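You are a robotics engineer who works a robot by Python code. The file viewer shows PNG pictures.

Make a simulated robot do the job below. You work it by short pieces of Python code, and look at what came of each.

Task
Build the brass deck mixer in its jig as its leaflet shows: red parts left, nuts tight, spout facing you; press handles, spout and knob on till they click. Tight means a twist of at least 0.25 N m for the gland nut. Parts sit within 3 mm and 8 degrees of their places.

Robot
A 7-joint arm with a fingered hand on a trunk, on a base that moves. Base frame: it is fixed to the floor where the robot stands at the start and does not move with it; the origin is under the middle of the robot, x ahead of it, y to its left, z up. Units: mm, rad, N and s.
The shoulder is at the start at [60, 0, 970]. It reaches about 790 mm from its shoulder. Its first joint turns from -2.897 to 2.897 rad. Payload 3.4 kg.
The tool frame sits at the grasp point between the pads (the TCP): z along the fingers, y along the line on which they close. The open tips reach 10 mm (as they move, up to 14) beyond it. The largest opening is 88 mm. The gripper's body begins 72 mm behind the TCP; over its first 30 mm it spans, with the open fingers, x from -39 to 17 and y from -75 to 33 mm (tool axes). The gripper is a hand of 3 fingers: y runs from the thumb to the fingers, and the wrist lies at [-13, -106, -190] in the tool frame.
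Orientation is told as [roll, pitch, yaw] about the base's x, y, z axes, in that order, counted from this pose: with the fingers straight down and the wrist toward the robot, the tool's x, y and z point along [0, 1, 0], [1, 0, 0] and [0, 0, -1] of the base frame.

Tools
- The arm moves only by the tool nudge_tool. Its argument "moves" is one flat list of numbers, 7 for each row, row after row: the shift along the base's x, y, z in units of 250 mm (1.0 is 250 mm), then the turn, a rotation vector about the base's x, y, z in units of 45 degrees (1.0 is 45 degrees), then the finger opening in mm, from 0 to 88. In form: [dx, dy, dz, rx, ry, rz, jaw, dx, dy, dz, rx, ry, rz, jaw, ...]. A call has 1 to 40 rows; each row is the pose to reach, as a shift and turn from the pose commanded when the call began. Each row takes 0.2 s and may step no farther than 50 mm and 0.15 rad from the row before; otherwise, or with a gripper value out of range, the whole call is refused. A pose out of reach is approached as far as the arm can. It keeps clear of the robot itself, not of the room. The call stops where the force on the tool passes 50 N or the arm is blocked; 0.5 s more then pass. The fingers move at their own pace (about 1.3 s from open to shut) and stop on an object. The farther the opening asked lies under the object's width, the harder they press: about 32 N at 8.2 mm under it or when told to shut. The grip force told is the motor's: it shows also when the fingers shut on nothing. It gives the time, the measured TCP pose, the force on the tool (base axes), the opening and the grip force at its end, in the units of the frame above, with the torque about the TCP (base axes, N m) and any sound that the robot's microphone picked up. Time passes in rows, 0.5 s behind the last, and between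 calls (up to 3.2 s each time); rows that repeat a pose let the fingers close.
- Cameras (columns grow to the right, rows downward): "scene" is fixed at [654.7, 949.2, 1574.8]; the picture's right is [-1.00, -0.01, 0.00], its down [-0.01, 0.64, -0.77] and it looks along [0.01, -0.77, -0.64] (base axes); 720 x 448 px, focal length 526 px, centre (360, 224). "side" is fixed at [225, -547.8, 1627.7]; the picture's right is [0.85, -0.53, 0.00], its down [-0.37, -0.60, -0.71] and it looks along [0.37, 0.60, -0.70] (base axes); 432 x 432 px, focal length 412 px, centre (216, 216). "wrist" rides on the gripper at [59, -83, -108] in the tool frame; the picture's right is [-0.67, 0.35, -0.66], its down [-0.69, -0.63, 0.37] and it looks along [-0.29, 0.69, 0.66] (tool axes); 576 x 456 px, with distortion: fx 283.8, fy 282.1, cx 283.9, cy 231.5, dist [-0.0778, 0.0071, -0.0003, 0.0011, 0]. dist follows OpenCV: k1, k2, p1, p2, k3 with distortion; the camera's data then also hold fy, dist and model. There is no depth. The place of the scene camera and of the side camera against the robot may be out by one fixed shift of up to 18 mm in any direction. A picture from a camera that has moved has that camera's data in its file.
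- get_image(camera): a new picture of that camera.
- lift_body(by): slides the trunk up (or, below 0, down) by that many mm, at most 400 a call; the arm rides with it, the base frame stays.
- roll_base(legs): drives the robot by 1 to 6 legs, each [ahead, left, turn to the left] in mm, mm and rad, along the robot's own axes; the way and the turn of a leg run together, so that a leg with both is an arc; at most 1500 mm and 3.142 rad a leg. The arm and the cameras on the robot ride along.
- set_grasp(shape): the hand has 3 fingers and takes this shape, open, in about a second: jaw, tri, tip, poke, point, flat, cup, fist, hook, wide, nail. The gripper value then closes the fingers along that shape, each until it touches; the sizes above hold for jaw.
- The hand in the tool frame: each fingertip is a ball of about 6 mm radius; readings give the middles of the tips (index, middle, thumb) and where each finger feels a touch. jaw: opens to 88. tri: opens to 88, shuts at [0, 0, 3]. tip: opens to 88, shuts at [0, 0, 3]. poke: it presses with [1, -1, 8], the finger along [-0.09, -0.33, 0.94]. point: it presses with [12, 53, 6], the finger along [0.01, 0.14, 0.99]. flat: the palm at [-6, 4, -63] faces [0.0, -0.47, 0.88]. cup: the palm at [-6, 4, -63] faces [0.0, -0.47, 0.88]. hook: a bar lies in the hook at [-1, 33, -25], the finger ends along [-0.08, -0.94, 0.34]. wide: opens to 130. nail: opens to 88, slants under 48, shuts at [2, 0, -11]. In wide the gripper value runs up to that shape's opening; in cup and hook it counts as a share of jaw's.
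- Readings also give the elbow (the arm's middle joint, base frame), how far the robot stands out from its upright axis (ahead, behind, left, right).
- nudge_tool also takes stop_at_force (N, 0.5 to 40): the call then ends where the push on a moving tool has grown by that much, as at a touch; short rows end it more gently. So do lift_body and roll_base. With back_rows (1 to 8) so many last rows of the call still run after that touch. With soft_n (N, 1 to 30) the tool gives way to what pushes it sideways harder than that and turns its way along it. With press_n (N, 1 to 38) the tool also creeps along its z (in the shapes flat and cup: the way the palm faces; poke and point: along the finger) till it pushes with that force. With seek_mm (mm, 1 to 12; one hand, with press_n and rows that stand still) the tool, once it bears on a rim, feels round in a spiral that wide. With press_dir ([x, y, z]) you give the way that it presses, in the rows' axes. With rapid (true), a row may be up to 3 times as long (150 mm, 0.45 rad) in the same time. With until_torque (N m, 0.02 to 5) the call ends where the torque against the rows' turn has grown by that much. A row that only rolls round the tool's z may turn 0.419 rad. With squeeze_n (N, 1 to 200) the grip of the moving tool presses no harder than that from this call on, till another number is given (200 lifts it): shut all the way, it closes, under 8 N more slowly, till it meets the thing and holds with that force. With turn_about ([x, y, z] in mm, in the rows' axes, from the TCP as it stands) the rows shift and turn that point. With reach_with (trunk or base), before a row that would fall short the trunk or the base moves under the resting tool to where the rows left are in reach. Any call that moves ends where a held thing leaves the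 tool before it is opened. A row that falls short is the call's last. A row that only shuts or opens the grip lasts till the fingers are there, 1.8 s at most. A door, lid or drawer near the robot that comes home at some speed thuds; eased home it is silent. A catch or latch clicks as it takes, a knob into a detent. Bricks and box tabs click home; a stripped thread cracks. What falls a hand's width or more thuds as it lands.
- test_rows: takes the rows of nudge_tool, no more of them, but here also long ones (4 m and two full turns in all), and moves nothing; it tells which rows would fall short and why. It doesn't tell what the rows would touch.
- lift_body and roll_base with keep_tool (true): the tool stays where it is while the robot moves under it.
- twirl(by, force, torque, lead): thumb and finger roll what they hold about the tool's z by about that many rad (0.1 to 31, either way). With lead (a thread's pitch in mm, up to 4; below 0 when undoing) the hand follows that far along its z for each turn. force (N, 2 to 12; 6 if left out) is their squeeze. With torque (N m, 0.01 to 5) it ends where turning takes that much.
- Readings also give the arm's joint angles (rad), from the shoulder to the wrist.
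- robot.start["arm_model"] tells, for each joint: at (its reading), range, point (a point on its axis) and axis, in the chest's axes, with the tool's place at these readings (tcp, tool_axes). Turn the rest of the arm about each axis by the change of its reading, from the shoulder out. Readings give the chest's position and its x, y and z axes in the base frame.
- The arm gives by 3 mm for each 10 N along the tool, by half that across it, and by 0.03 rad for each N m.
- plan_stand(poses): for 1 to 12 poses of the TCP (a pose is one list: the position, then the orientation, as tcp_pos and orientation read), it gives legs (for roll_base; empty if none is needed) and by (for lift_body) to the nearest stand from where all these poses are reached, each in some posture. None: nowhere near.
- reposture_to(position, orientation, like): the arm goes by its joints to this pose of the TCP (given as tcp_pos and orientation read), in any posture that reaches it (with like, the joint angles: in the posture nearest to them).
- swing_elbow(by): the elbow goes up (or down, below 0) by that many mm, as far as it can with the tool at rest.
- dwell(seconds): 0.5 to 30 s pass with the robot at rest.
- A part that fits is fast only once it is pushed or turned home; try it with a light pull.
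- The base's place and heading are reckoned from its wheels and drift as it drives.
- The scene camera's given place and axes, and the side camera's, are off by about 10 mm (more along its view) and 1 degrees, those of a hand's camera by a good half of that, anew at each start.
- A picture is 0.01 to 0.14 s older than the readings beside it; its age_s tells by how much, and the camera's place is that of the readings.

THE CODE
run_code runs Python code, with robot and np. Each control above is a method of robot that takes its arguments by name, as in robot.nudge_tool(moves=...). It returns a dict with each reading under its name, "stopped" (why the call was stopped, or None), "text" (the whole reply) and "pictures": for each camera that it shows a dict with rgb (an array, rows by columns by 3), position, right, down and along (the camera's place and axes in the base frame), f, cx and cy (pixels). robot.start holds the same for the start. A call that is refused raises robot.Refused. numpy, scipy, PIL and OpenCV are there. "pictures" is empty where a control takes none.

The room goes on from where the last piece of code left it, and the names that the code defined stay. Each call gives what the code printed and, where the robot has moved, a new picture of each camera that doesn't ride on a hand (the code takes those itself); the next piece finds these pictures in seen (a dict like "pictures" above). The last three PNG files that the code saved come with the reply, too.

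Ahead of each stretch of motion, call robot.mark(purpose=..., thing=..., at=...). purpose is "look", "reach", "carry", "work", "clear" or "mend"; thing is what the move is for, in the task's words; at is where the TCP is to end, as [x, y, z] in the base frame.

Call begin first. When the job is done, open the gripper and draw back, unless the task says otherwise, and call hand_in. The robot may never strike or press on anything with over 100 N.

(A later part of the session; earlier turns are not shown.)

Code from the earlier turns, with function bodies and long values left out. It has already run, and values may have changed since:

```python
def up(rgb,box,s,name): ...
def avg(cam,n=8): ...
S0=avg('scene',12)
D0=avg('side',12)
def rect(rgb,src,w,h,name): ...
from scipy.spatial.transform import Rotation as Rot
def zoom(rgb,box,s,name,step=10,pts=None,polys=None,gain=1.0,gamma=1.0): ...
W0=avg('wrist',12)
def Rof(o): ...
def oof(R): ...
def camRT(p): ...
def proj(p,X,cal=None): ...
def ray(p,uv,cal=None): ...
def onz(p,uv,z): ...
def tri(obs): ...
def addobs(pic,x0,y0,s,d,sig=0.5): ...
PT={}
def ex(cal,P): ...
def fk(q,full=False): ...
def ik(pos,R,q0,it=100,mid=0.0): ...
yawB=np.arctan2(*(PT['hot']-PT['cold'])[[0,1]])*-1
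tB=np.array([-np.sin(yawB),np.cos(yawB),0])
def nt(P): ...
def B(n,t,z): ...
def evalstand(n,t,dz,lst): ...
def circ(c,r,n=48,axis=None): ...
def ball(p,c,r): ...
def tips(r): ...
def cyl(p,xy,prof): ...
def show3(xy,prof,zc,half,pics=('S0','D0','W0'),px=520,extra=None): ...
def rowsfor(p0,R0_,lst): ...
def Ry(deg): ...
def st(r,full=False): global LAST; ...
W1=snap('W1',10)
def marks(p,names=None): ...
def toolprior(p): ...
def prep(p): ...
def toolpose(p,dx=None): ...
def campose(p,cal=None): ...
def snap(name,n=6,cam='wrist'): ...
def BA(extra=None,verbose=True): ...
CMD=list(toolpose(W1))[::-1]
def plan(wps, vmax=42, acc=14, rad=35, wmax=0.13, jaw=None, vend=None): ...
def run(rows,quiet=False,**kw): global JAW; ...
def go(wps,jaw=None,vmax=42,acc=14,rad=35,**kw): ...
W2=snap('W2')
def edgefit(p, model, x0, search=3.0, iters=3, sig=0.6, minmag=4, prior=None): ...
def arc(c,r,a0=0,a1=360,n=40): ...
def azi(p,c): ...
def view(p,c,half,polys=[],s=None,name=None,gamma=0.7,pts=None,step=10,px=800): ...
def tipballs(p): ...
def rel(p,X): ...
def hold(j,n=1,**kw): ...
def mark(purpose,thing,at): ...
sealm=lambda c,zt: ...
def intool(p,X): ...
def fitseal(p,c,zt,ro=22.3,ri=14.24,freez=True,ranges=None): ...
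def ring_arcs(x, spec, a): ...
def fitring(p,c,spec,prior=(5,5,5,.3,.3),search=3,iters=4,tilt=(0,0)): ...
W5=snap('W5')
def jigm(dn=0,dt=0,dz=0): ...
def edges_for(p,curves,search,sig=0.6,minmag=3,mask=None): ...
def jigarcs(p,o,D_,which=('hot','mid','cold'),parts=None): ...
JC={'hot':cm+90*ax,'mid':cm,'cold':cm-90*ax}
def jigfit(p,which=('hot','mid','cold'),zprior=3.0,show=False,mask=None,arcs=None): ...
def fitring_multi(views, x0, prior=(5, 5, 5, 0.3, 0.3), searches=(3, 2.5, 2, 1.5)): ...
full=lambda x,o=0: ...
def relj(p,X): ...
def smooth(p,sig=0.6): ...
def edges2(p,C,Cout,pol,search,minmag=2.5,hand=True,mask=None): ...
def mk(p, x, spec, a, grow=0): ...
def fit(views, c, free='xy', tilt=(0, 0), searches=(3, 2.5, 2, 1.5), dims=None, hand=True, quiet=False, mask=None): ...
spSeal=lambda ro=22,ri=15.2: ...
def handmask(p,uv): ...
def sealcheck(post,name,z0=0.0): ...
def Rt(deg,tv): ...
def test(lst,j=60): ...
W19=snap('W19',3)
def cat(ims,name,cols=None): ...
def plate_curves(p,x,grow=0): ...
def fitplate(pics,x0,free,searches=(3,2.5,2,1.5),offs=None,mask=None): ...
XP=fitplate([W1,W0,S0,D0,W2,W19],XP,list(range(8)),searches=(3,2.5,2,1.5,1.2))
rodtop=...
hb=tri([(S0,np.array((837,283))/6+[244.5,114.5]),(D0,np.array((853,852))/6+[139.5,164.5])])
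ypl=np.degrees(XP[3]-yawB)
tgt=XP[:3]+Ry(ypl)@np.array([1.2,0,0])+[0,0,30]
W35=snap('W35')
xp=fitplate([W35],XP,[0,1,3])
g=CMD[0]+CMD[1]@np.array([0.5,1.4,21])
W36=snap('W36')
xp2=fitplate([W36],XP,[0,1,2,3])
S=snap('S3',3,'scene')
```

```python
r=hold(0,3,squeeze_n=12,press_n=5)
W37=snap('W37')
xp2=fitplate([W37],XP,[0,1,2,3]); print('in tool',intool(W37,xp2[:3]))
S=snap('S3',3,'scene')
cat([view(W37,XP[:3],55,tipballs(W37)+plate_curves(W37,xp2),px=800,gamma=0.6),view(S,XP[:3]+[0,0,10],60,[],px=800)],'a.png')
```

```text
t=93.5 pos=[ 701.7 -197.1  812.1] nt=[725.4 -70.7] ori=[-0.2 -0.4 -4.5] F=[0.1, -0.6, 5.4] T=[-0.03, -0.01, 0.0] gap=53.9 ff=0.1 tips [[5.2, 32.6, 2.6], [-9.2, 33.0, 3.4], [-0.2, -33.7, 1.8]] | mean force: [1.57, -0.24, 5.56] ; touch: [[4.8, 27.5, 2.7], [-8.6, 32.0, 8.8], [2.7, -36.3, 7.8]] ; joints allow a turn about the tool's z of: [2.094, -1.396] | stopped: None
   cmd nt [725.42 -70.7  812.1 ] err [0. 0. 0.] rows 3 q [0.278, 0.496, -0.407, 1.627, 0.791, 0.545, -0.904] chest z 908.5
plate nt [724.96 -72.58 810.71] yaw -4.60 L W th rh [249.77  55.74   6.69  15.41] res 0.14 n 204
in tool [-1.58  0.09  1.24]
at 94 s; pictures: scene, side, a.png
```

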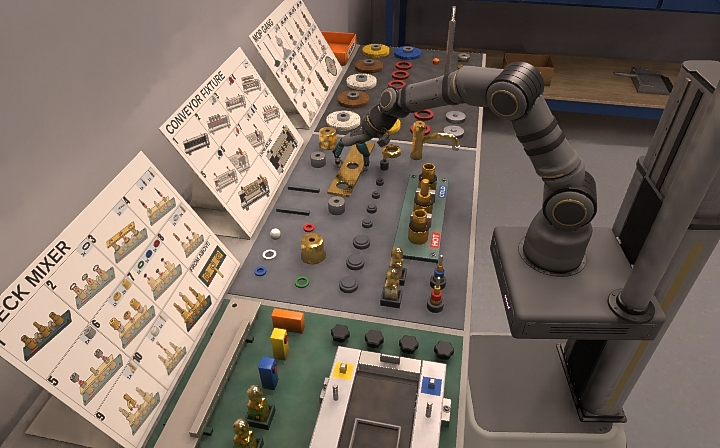

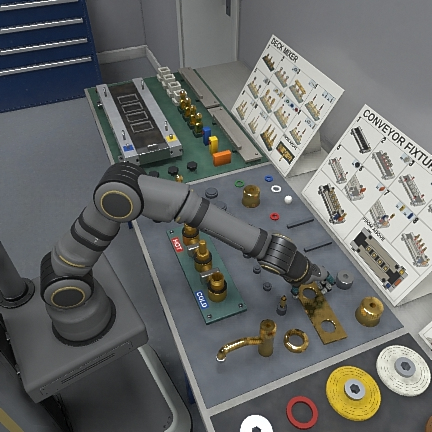

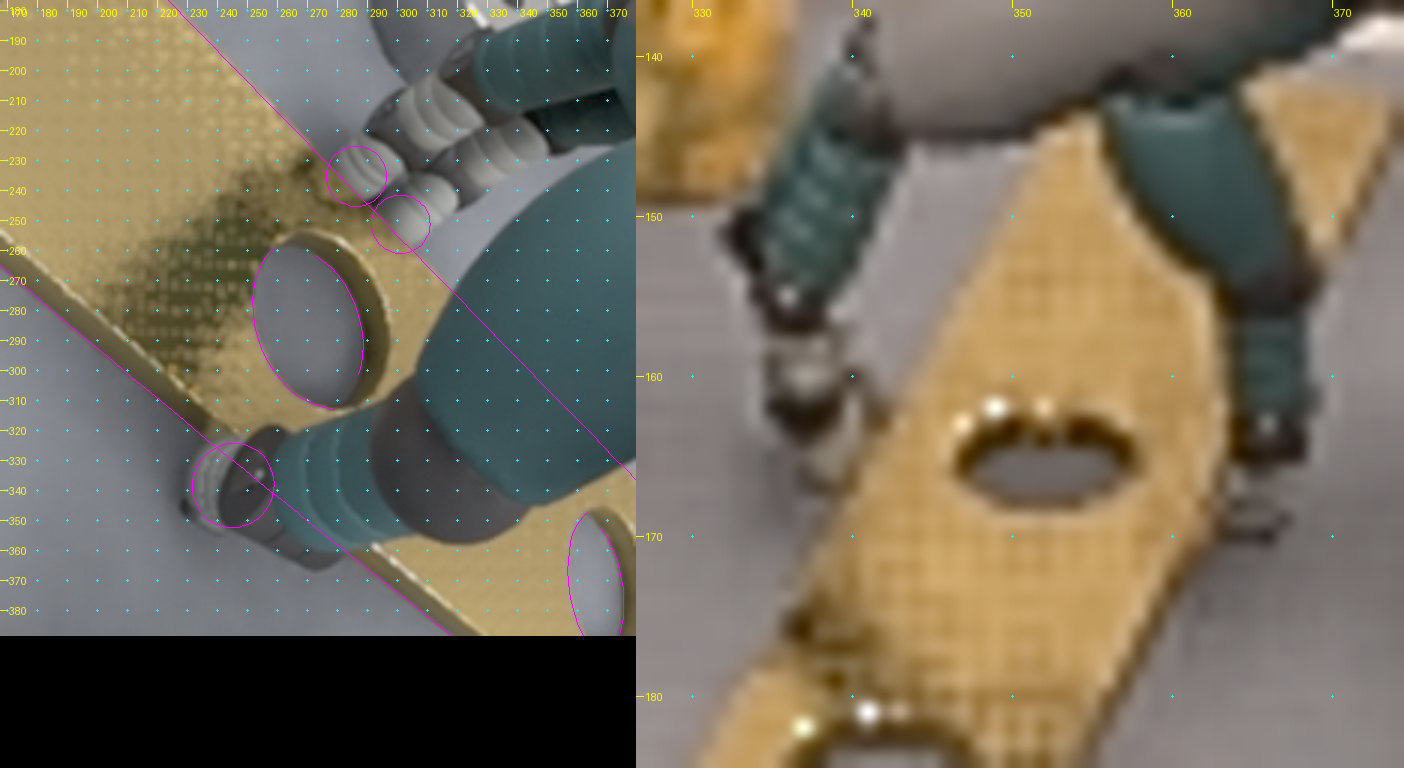

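```python
r=hold(0,5,squeeze_n=12,press_n=5)
W37=snap('W37')
xp2=fitplate([W37],XP,[0,1,2,3]); print('in tool',intool(W37,xp2[:3]))
```

```text
t=94.8 pos=[ 701.6 -197.2  812.2] nt=[725.3 -70.8] ori=[-0.1 -0.3 -4.5] F=[1.3, -1.0, 5.2] T=[0.02, 0.02, 0.02] gap=50.8 ff=11.7 tips [[4.7, 31.7, 2.6], [-8.8, 31.1, 3.0], [-0.2, -32.4, 3.4]] | mean force: [1.25, -0.34, 5.39] ; touch: [[5.4, 29.2, 2.8], [-8.5, 28.8, 5.1], [0.8, -29.7, 3.5]] ; joints allow a turn about the tool's z of: [2.094, -1.396] | stopped: None
   cmd nt [725.34 -70.82 812.2 ] err [0. 0. 0.] rows 5 q [0.276, 0.497, -0.408, 1.625, 0.787, 0.548, -0.901] chest z 908.4
plate nt [725.27 -72.13 811.09] yaw -4.61 L W th rh [249.77  55.74   6.69  15.41] res 0.25 n 204
in tool [-1.38  0.14  1.33]
at 95 s; pictures: scene, side
```

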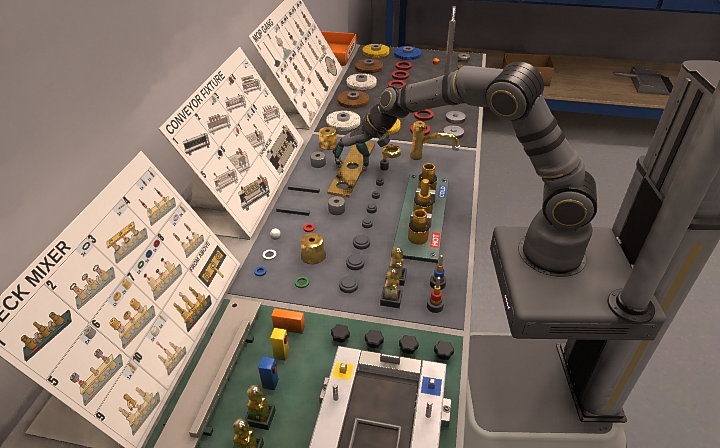

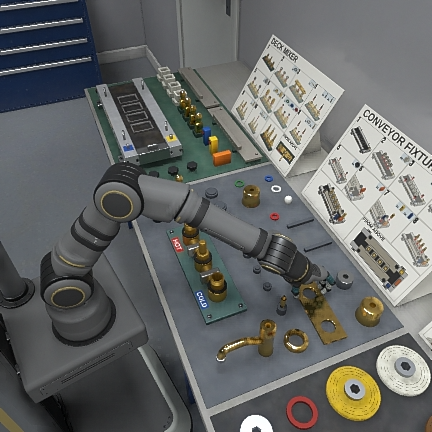

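```python
jm=nt(JC['mid'])
mark('carry','deck plate',B(jm[0],jm[1],860))
c0=CMD[0].copy()
r=run([(c0+[0,0,z],CMD[1],0) for z in (1.5,4,7,10,10,10)])
W38=snap('W38'); R,t=toolpose(W38)
xq=XP.copy(); xq[:3]=t+R@np.array([-1.4,0,1.4])
xp2=fitplate([W38],xq,[0,1,2,3]); print('in tool',intool(W38,xp2[:3]))
zoom(W38['rgb'],(60,100,460,456),3,'a.png',step=0,gamma=0.7,polys=[proj(W38,b) for b in plate_curves(W38,xp2)])
```

```text
t=96.5 pos=[ 701.  -197.4  821.8] nt=[724.8 -71.1] ori=[-0.1 -0.3 -4.5] F=[0.9, 0.4, 1.1] T=[0.0, 0.02, -0.03] gap=19.9 ff=0.0 tips [[5.3, 14.8, 3.0], [-9.5, 18.2, 3.3], [0.1, -14.9, 1.9]] | mean force: [0.08, 0.67, -0.72] ; touch: [[8.4, 16.1, 10.2], -, -] ; joints allow a turn about the tool's z of: [2.094, -1.396] ; stopped in row 6: the held thing left the tool; the commanded pose is now the measured one | stopped: stopped in row 6: the held thing left the tool; the commanded pose is now the measured one
   cmd nt [724.78 -71.12 821.8 ] err [0. 0. 0.] rows 6 q [0.265, 0.485, -0.422, 1.616, 0.766, 0.567, -0.878] chest z 908.5
plate nt [724.56 -71.33 819.39] yaw -4.32 L W th rh [249.77  55.74   6.69  15.41] res 0.22 n 92
in tool [-0.26 -0.17  1.69]
at 97 s; pictures: scene, side, a.png
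```

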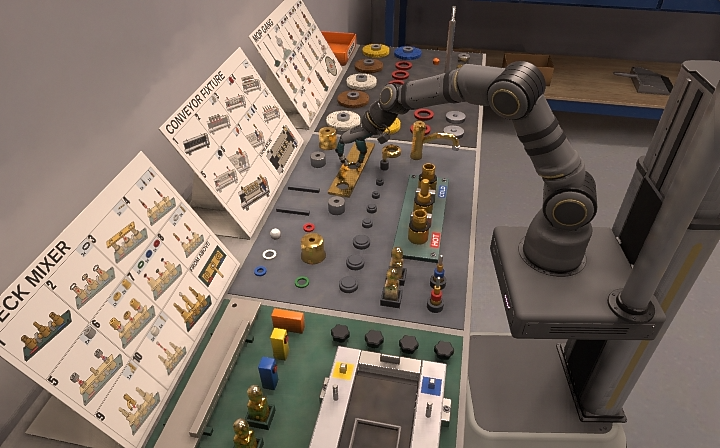

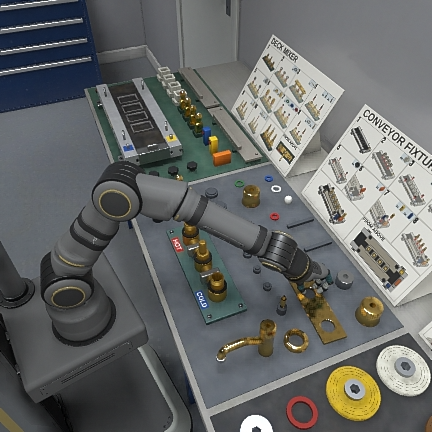

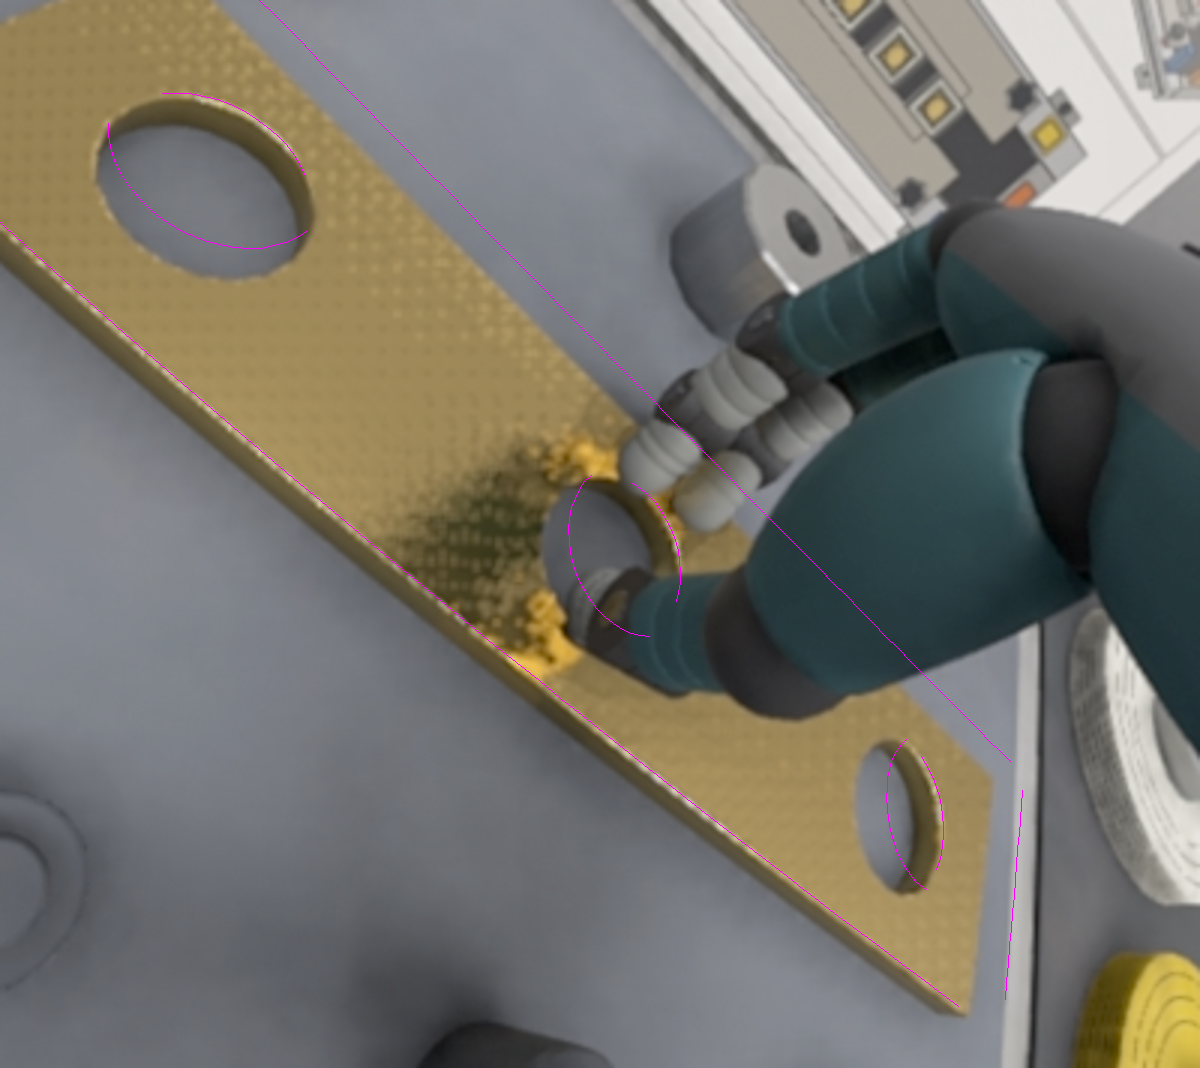

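```python
mark('mend','deck plate (slipped from the fingertips)',XP[:3]+[0,0,-8])
r=run([(CMD[0]+[0,0,3],CMD[1],40),(CMD[0]+[0,0,5],CMD[1],64)])
r=st(robot.set_grasp(shape='nail')); JAW=88
r=run([(CMD[0]+[0,0,-z],CMD[1],59) for z in (2,5,8,8,8)])
W39=snap('W39')
xp2=fitplate([W39],XP,[0,1,2,3],searches=(5,4,3,2,1.5)); print('in tool',intool(W39,xp2[:3]))
S=snap('S3',3,'scene')
cat([view(W39,XP[:3],60,tipballs(W39)+plate_curves(W39,xp2),px=900,gamma=0.6),view(S,XP[:3]+[0,0,15],60,[],px=800)],'a.png')
```

```text
t=97.6 pos=[ 703.4 -198.5  827.1] nt=[727.3 -71.8] ori=[-0.2 -0.1 -4.6] F=[0.1, -1.2, -0.7] T=[-0.01, 0.02, 0.0] gap=64.3 ff=0.1 tips [[5.8, 37.8, 4.7], [-9.7, 38.1, 2.9], [-0.2, -37.8, 2.5]] | joints allow a turn about the tool's z of: [2.094, -1.396] | stopped: None
   cmd nt [724.78 -71.12 826.8 ] err [ 2.4 -1.1  0.3] rows 2 q [0.262, 0.485, -0.429, 1.599, 0.754, 0.583, -0.862] chest z 908.4
t=98.5 pos=[ 703.4 -198.5  827.1] nt=[727.3 -71.8] ori=[-0.2 -0.1 -4.6] F=[-1.0, 1.1, 0.1] T=[0.01, 0.02, -0.02] gap=78.1 ff=0.1 tips [[0.1, 49.4, 2.1], [-6.8, -3.1, -36.8], [-0.2, -49.8, 1.2]] |  | stopped: None
t=99.9 pos=[ 700.1 -197.3  818.2] nt=[723.9 -71.2] ori=[-0.2 -0.1 -4.6] F=[0.3, 0.4, 0.1] T=[-0.03, 0.0, 0.01] gap=58.8 ff=0.1 tips [[0.2, 35.0, -4.3], [-7.8, -3.0, -39.2], [-0.2, -36.0, -5.3]] | mean force: [-0.19, -0.22, -0.1] ; joints allow a turn about the tool's z of: [2.094, -1.396] | stopped: None
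   cmd nt [724.78 -71.12 818.8 ] err [-0.9  0.1 -0.6] rows 5 q [0.274, 0.49, -0.414, 1.618, 0.775, 0.56, -0.888] chest z 908.4
plate nt [723.82 -70.87 811.98] yaw -4.35 L W th rh [249.77  55.74   6.69  15.41] res 0.13 n 200
in tool [-0.   -0.64  5.7 ]
at 100 s; pictures: scene, side, a.png
```

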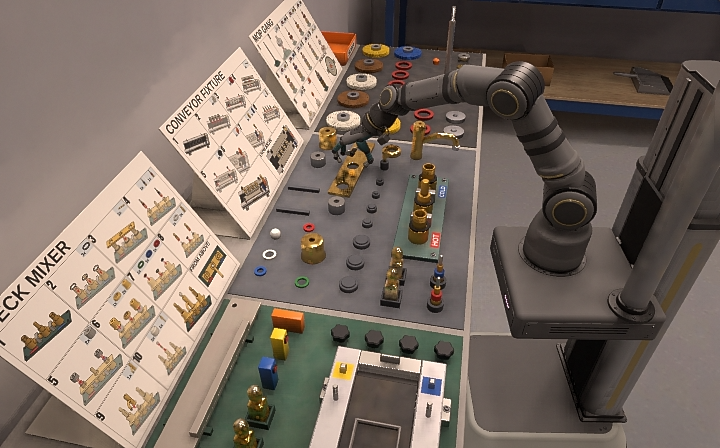

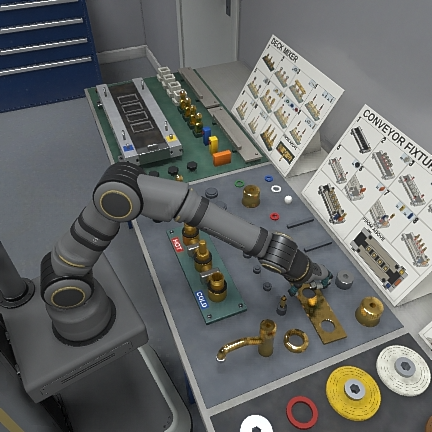

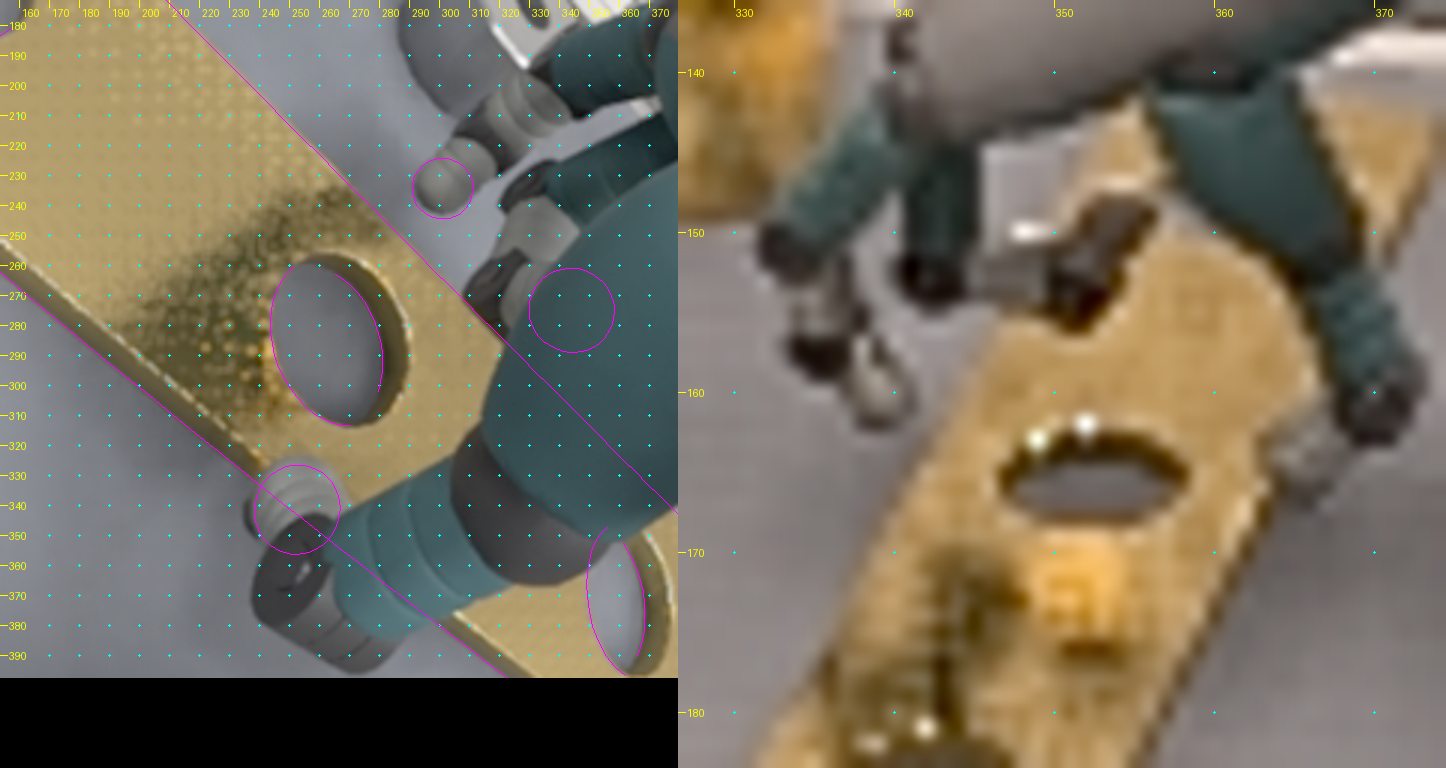

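```python
r=run([(CMD[0]+[0,0,-min(z,6)],CMD[1],59) for z in (3,6,6,6,6,6)],press_n=6)
r=hold(0,7,squeeze_n=3,press_n=6)
r=hold(0,6,squeeze_n=3,press_n=8)
W40=snap('W40')
xp2=fitplate([W40],XP,[0,1,2,3],searches=(4,3,2,1.5)); print('in tool',intool(W40,xp2[:3]))
S=snap('S3',3,'scene')
cat([view(W40,XP[:3],55,tipballs(W40)+plate_curves(W40,xp2),px=900,gamma=0.6),view(S,XP[:3]+[0,0,10],60,[],px=800)],'a.png')
```

```text
t=101.3 pos=[ 702.  -197.1  806.6] nt=[725.7 -70.7] ori=[-0.2 -0.2 -4.6] F=[1.4, 0.1, 8.6] T=[0.0, 0.21, 0.0] gap=58.2 ff=0.0 tips [[0.6, 35.2, -4.6], [-7.8, -3.0, -39.2], [0.1, -36.1, -6.0]] | mean force: [-0.14, 0.01, 4.32] ; touch: [[3.2, 36.5, 2.3], -, [-3.7, -35.1, 2.0]] ; joints allow a turn about the tool's z of: [2.094, -1.396] | stopped: None
   cmd nt [725.71 -70.65 806.6 ] err [0. 0. 0.] rows 6 q [0.293, 0.508, -0.389, 1.63, 0.803, 0.529, -0.922] chest z 908.6
t=102.9 pos=[ 700.2 -198.1  801.2] nt=[724.1 -72. ] ori=[-0.1  0.1 -4.6] F=[-0.4, -0.4, 5.5] T=[0.0, 0.23, 0.0] gap=50.5 ff=2.7 tips [[0.2, 33.2, -9.4], [-6.4, -2.6, -44.9], [0.8, -32.8, -8.7]] | mean force: [-0.54, 0.12, 3.55] ; touch: [[0.6, 28.5, -9.1], -, [-3.8, -30.1, -3.5]] ; joints allow a turn about the tool's z of: [2.094, -1.396] | stopped: None
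   cmd nt [724.12 -71.95 801.2 ] err [0. 0. 0.] rows 7 q [0.293, 0.515, -0.386, 1.632, 0.803, 0.525, -0.923] chest z 908.5
t=104.3 pos=[ 700. -198.  801.] nt=[723.9 -71.9] ori=[-0.2  0.2 -4.7] F=[-0.2, -0.3, 8.0] T=[0.05, 0.26, -0.02] gap=50.5 ff=3.0 tips [[0.2, 33.2, -9.4], [-6.4, -2.6, -44.9], [0.8, -32.8, -8.7]] | mean force: [-0.21, 0.35, 6.9] ; touch: [[-0.9, 27.8, -9.5], -, [-3.1, -29.2, -2.8]] ; joints allow a turn about the tool's z of: [2.094, -1.396] | stopped: None
   cmd nt [723.9  -71.89 801.  ] err [0. 0. 0.] rows 6 q [0.293, 0.515, -0.386, 1.632, 0.803, 0.525, -0.923] chest z 908.5
plate nt [723.77 -71.74 811.08] yaw -4.31 L W th rh [249.77  55.74   6.69  15.41] res 0.13 n 200
in tool [ -0.12  -0.05 -10.13]
at 104 s; pictures: scene, side, a.png
```

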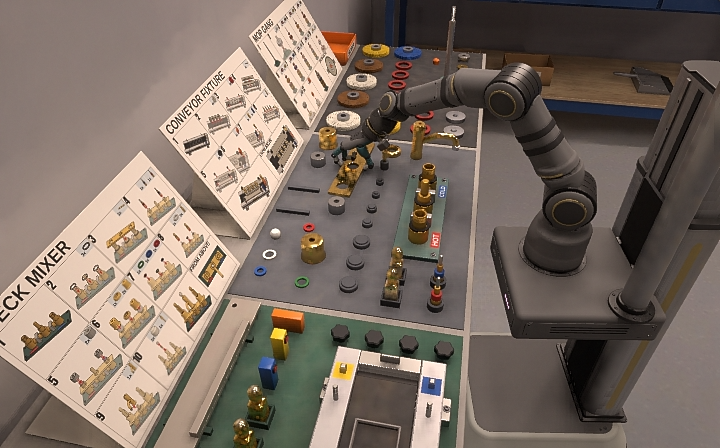

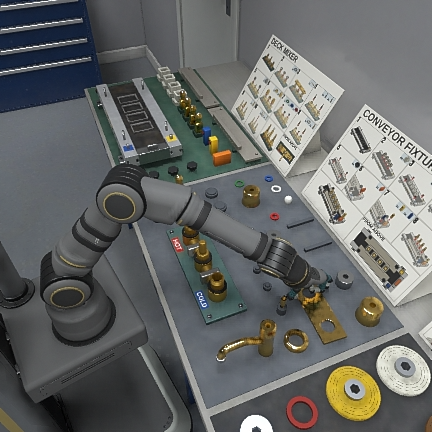

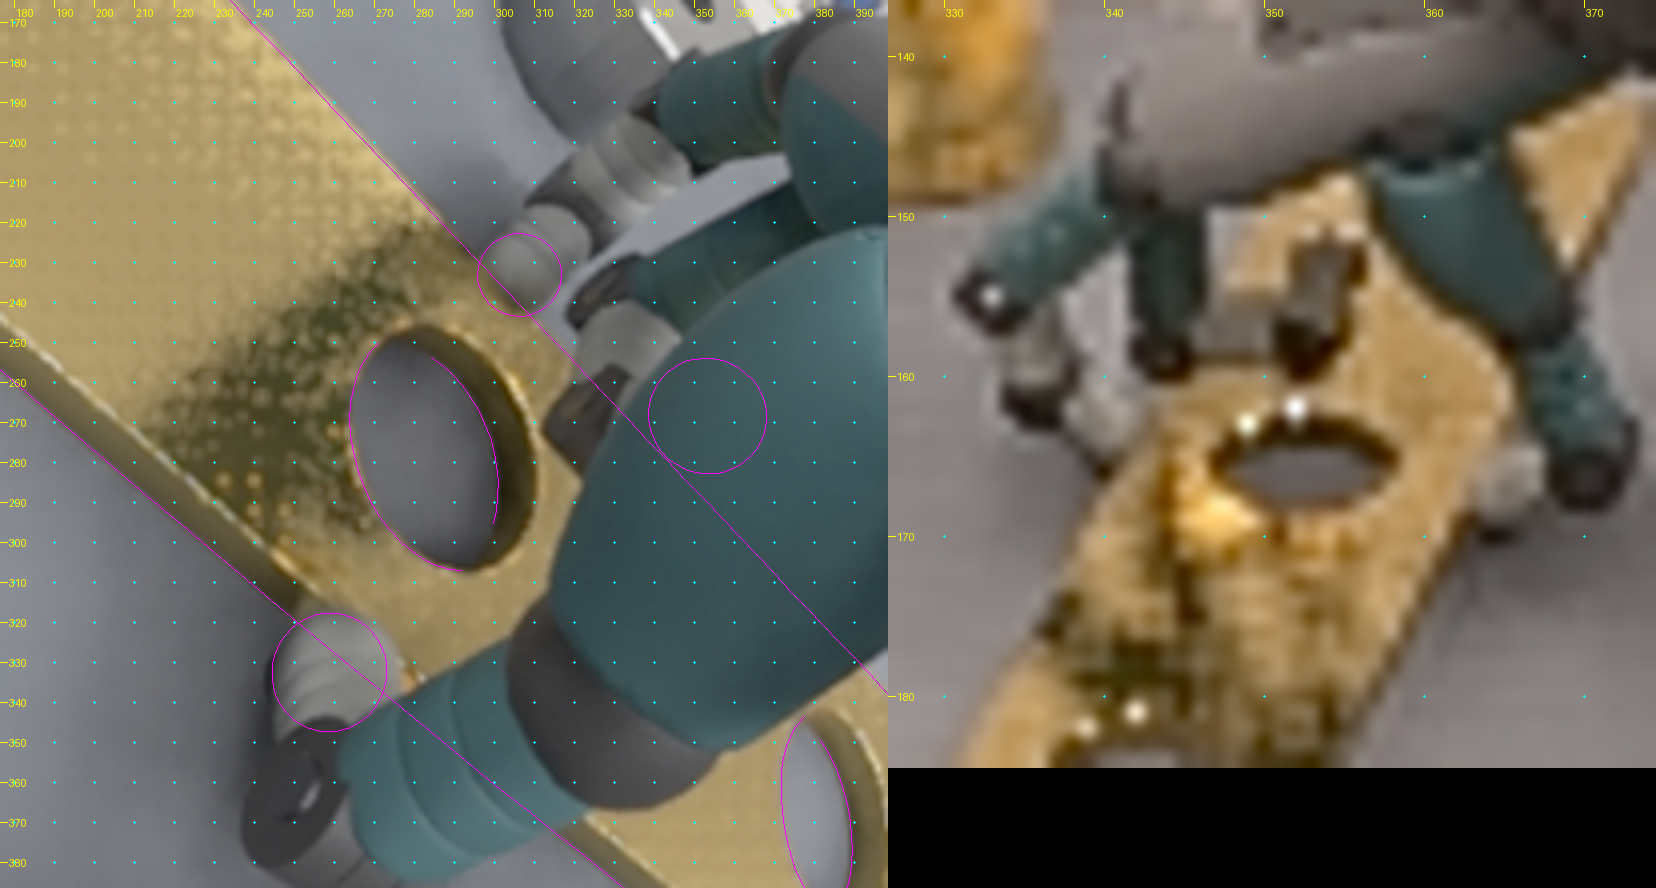

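```python
Rp=Rot.from_rotvec(tB*np.radians(1.3)).as_matrix()@CMD[1]
r=run([(CMD[0].copy(),Rp,0)]*4,squeeze_n=3,press_n=8); CMD[1]=Rp
r=hold(0,6,squeeze_n=15,press_n=6)
W41=snap('W41')
xp2=fitplate([W41],XP,[0,1,2,3],searches=(4,3,2,1.5)); print('in tool',intool(W41,xp2[:3]))
```

```text
t=105.3 pos=[ 701.  -199.1  799.6] nt=[725.1 -72.8] ori=[-0.1  1.2 -4.7] F=[-1.2, 0.0, 8.3] T=[0.05, 0.16, -0.03] gap=50.3 ff=3.0 tips [[0.1, 31.3, -9.5], [-6.4, -2.6, -44.9], [0.8, -32.8, -8.7]] | mean force: [-0.99, 0.36, 7.47] ; touch: [[0.6, 27.8, -7.6], -, [-2.0, -29.4, -2.4]] ; joints allow a turn about the tool's z of: [2.094, -1.396] | stopped: None
   cmd nt [725.08 -72.8  799.6 ] err [0. 0. 0.] rows 4 q [0.281, 0.531, -0.403, 1.609, 0.778, 0.553, -0.887] chest z 908.9
t=106.8 pos=[ 700.4 -198.5  798.7] nt=[724.4 -72.3] ori=[-0.1  1.1 -4.7] F=[-0.8, -0.6, 6.1] T=[0.01, 0.07, -0.01] gap=49.6 ff=14.9 tips [[1.0, 30.8, -10.5], [-6.8, -2.4, -48.7], [-0.4, -32.1, -10.6]] | mean force: [0.26, 0.01, 5.38] ; touch: [[0.3, 27.7, -9.6], -, [-0.6, -29.2, -7.7]] ; joints allow a turn about the tool's z of: [2.094, -1.396] | stopped: None
   cmd nt [724.38 -72.31 798.7 ] err [0. 0. 0.] rows 6 q [0.286, 0.527, -0.4, 1.613, 0.784, 0.548, -0.895] chest z 908.9
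plate nt [724.28 -71.9  810.13] yaw -4.35 L W th rh [249.77  55.74   6.69  15.41] res 0.13 n 201
in tool [  0.3   -0.59 -11.03]
at 107 s; pictures: scene, side
```

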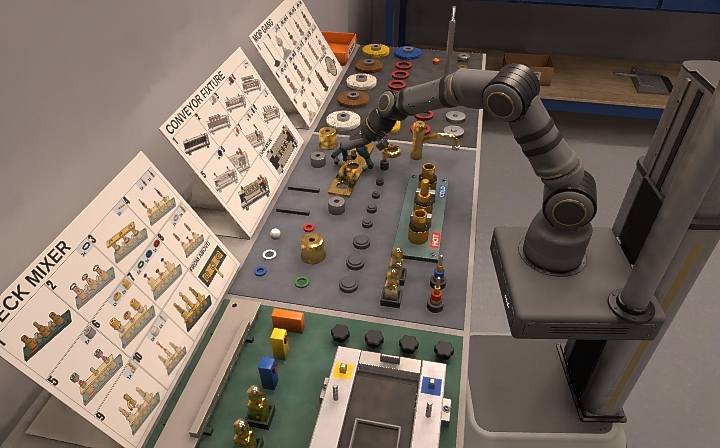

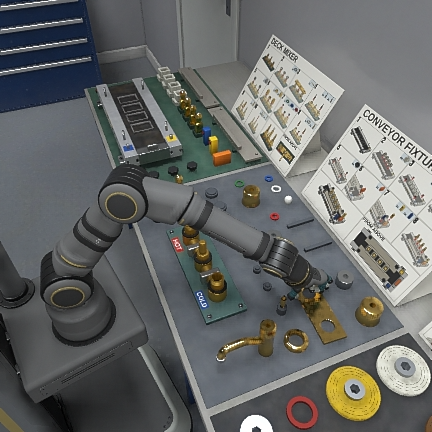

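```python
mark('carry','deck plate',B(jm[0],jm[1],885))
c0=CMD[0].copy()
r=run([(c0+[0,0,z],CMD[1],0) for z in (2,5,8,9,9,9,9,9)])
W42=snap('W42'); R,t=toolpose(W42)
xq=xp2.copy(); xq[:3]=t+R@np.array([0.3,-0.6,-9])
xp3=fitplate([W42],xq,[0,1,2,3],searches=(4,3,2,1.5)); print('in tool',intool(W42,xp3[:3]))
zoom(W42['rgb'],(60,100,460,456),3,'a.png',step=0,gamma=0.7,polys=[proj(W42,b) for b in plate_curves(W42,xp3)])
```

```text
t=109.2 pos=[ 701.6 -197.7  807.1] nt=[725.4 -71.3] ori=[-0.1  1.3 -4.5] F=[0.6, -0.5, -0.4] T=[-0.01, -0.05, 0.01] gap=49.9 ff=14.9 tips [[1.2, 28.9, -10.0], [-6.8, -2.4, -48.7], [0.0, -32.7, -9.1]] | mean force: [-0.49, -0.69, -0.43] ; touch: [[-1.7, 26.6, -4.6], -, [-2.2, -29.0, -2.2]] ; joints allow a turn about the tool's z of: [2.094, -1.396] | stopped: None
   cmd nt [724.38 -72.31 807.7 ] err [ 1.2  0.8 -0.6] rows 8 q [0.279, 0.52, -0.408, 1.602, 0.768, 0.567, -0.876] chest z 909.8
plate nt [723.46 -71.47 817.92] yaw -4.40 L W th rh [249.77  55.74   6.69  15.41] res 0.26 n 78
in tool [  0.04  -1.53 -11.  ]
at 109 s; pictures: scene, side, a.png
```

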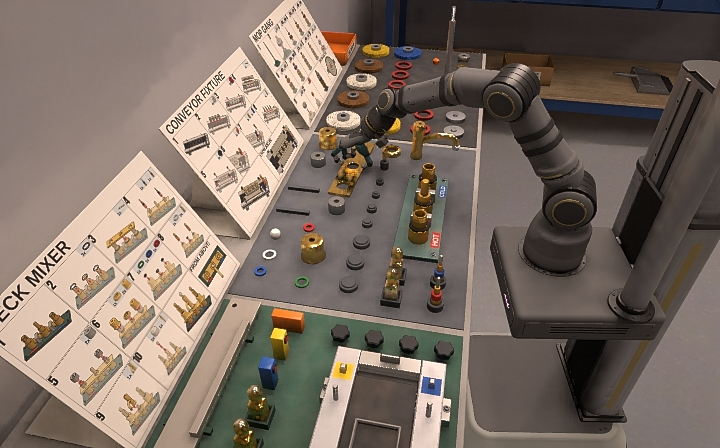

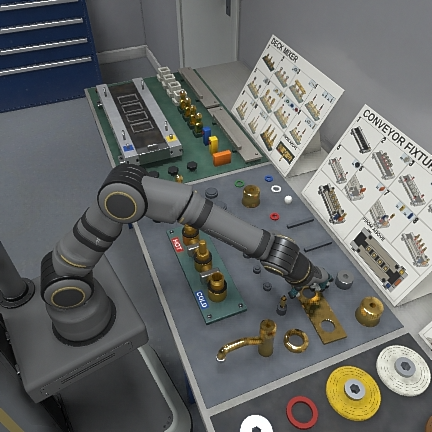

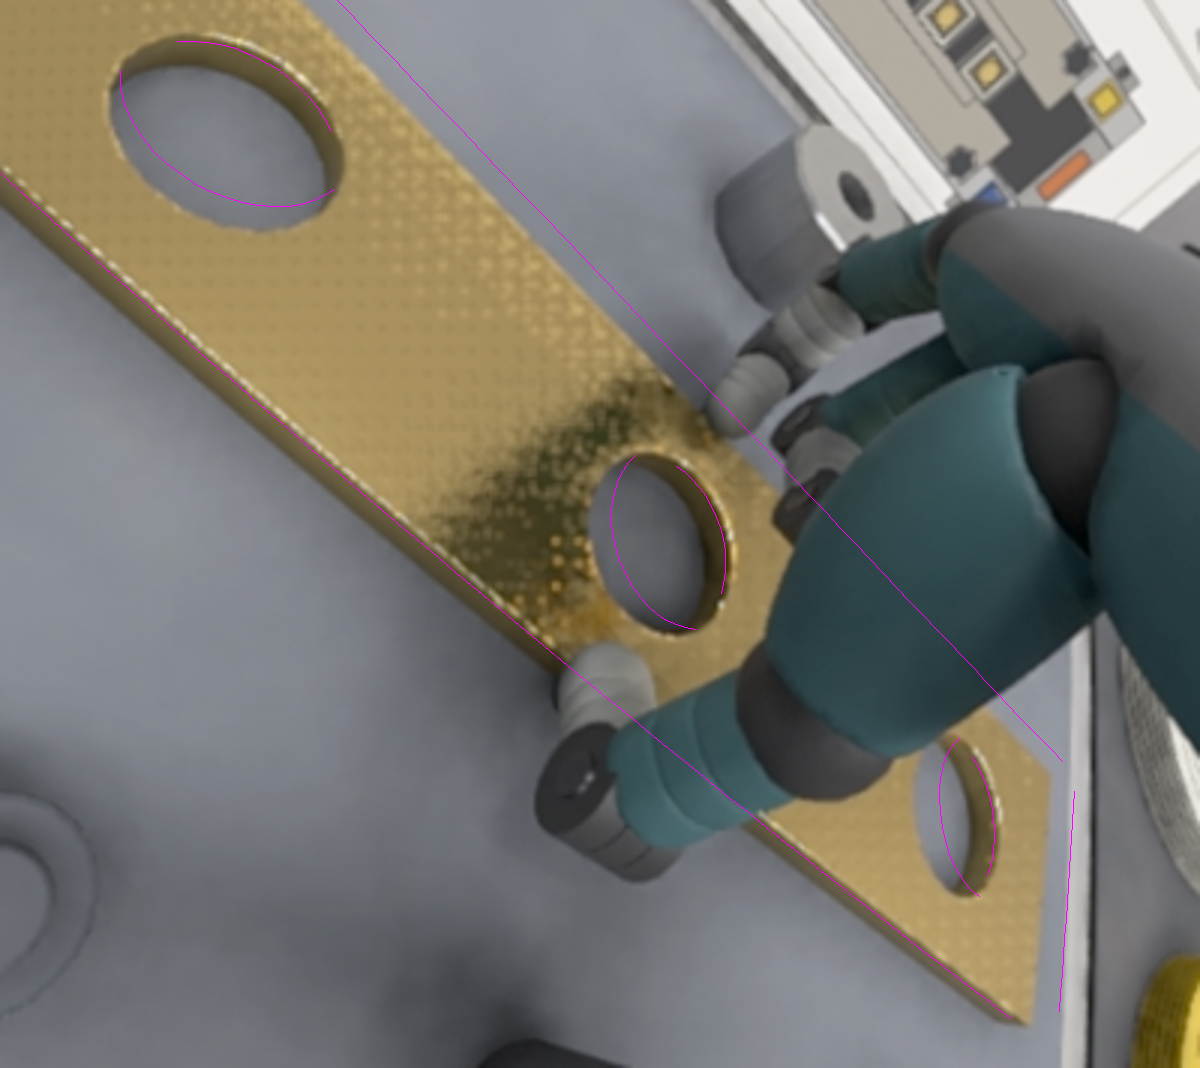

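```python
def plate_curves(p,x,grow=0):
    cx,cy,zt,yaw,L,Wd,th,rh=x[:8]; Q=Rot.from_euler('z',yaw).as_matrix()
    if len(x)>8: Q=Q@Rot.from_rotvec([x[8],x[9],0]).as_matrix()
    c=np.array([cx,cy,zt]); cam=(campose(p)[1]-c)@Q; e1=np.array([1.,0,0]); e2=np.array([0,1.,0]); out=[]
    f=np.linspace(-0.95,0.95,50)[:,None]; f2=np.linspace(-0.85,0.85,14)[:,None]
    for sg in (1,-1):
        m=sg*e1*(Wd/2+grow); vis=(cam-m)@(sg*e1)>0
        out.append(m+f*e2*L/2-[0,0,th*vis])
        m=sg*e2*(L/2+grow); vis=(cam-m)@(sg*e2)>0
        out.append(m+f2*e1*Wd/2-[0,0,th*vis])
    for k in (-90,0,90):
        h=k*e2; a=np.degrees(np.arctan2((cam-h)[1],(cam-h)[0])); out.append(arc(h,rh-grow,a-70,a+70,20)); out.append(arc(h-[0,0,th],rh-grow,a+130,a+230,14))
    return [c+C@Q.T for C in out]
x41=fitplate([W41],list(xp2)+[0,0],[0,1,2,3,8,9]); print(np.degrees(x41[8:]),intool(W41,x41[:3]))
xq=x41.copy(); xq[2]+=1.5
x42=fitplate([W42],xq,[0,1,2,3,8,9],searches=(4,3,2,1.5)); print(np.degrees(x42[8:]),'in tool',intool(W42,x42[:3]))
S=snap('S3',3,'scene')
cat([view(W42,x42[:3],55,plate_curves(W42,x42),px=900,gamma=0.6),view(S,XP[:3]+[0,0,10],60,[],px=800)],'a.png')
```

```text
plate nt [724.25 -72.16 810.15] yaw -4.23 L W th rh [249.77  55.74   6.69  15.41   0.    -0.  ] res 0.13 n 200
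[ 0.2  -0.26] [  0.04  -0.59 -11.05]
plate nt [723.48 -71.62 812.08] yaw -4.20 L W th rh [249.77  55.74   6.69  15.41   0.    -0.01] res 0.12 n 201
[ 0.1  -0.39] in tool [-0.1  -1.38 -5.16]
at 109 s; pictures: a.png
```

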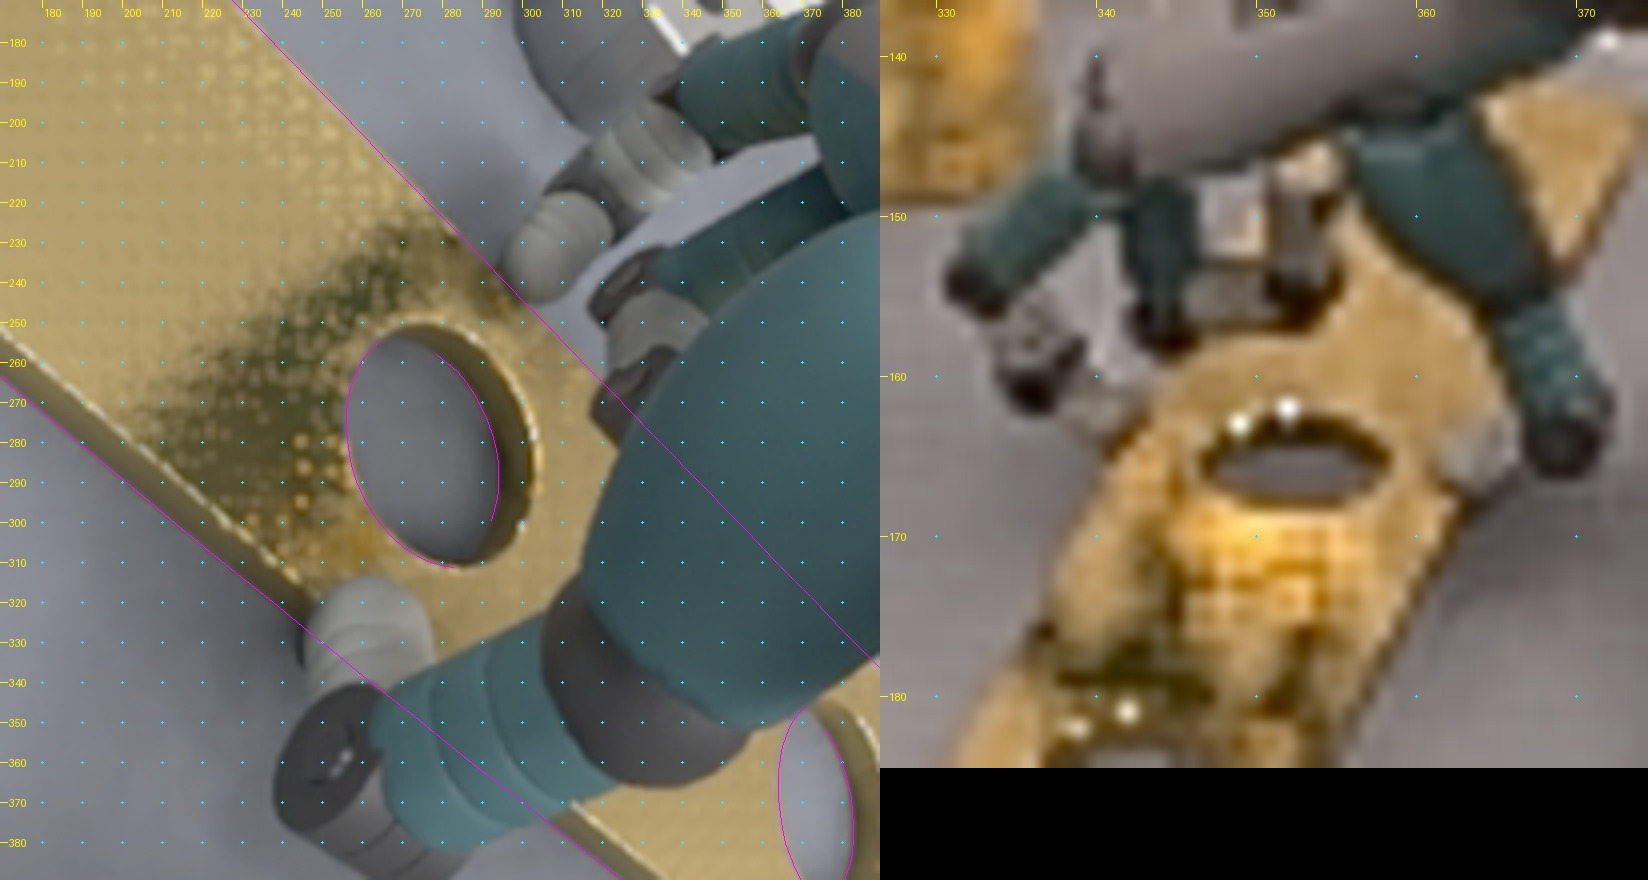

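```python
S=snap('S3',8,'scene');D=snap('D3',8,'side')
xa=fitplate([S0,D0],list(XP)+[0,0],[0,1,2,3])
xb=fitplate([S,D],list(XP)+[0,0],[0,1,2,3])
xb2=fitplate([S,D],xb,[0,1,2,3,8]); print(np.degrees(xb2[8:]))
spNut=[(5.5,0,0,360,1),(18,0,100,260,0)]
for p in (W35,W39,W40,W41,W42):
    xx,mm=fit([(p,spNut[:1])],PT['nutA'],'xy'); 
print(nt(PT['nutA']))
```

```text
plate nt [724.15 -71.88 809.52] yaw -4.50 L W th rh [249.77  55.74   6.69  15.41   0.     0.  ] res 0.13 n 460
plate nt [723.44 -71.1  809.55] yaw -4.21 L W th rh [249.77  55.74   6.69  15.41   0.     0.  ] res 0.18 n 328
plate nt [723.43 -70.98 809.52] yaw -4.10 L W th rh [249.77  55.74   6.69  15.41   0.     0.  ] res 0.15 n 327
[0.19 0.  ]
fit nt [820.27 -74.7  830.02]  in tool [ 5.15 96.66 11.95]  res 0.44 n 75
fit nt [820.08 -75.68 830.02]  in tool [  2.83  95.74 -12.13]  res 0.35 n 78
fit nt [819.26 -74.33 830.02]  in tool [  4.89  95.31 -29.24]  res 0.25 n 83
fit nt [817.85 -73.89 830.02]  in tool [  5.96  92.44 -32.67]  res 0.26 n 80
fit nt [820.23 -76.55 830.02]  in tool [  2.71  95.07 -25.1 ]  res 0.37 n 74
[817.42 -74.19 830.02]
at 109 s; pictures: none, as the robot has not moved
```

```python
c0=CMD[0].copy()
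r=run([(c0+[0,0,z],CMD[1],0) for z in (2,4,6,6,6,6)])
W43=snap('W43'); S=snap('S3',6,'scene');D=snap('D3',6,'side')
xb=fitplate([S,D],xb,[0,1,2,3,8],searches=(4,3,2,1.5)); print(np.degrees(xb[8:]))
cat([view(W43,x42[:3],55,[],px=900,gamma=0.6),view(S,XP[:3]+[0,0,10],60,[],px=800)],'a.png')
```

```text
t=110.7 pos=[ 700.2 -197.7  811.8] nt=[724.  -71.6] ori=[-0.1  1.3 -4.5] F=[-0.3, -0.2, 0.3] T=[-0.03, 0.03, 0.04] gap=16.9 ff=0.1 tips [[1.9, 13.2, -10.0], [-7.3, -2.6, -40.6], [2.2, -17.0, -11.1]] | mean force: [-0.58, 0.46, -1.05] ; joints allow a turn about the tool's z of: [2.094, -1.396] ; stopped in row 6: the held thing left the tool; the commanded pose is now the measured one | stopped: stopped in row 6: the held thing left the tool; the commanded pose is now the measured one
   cmd nt [724.05 -71.56 811.8 ] err [0. 0. 0.] rows 6 q [0.271, 0.506, -0.417, 1.606, 0.754, 0.574, -0.864] chest z 909.9
plate nt [723.28 -71.13 809.56] yaw -4.53 L W th rh [249.77  55.74   6.69  15.41   0.     0.  ] res 0.13 n 335
[0.07 0.  ]
at 111 s; pictures: scene, side, a.png
```

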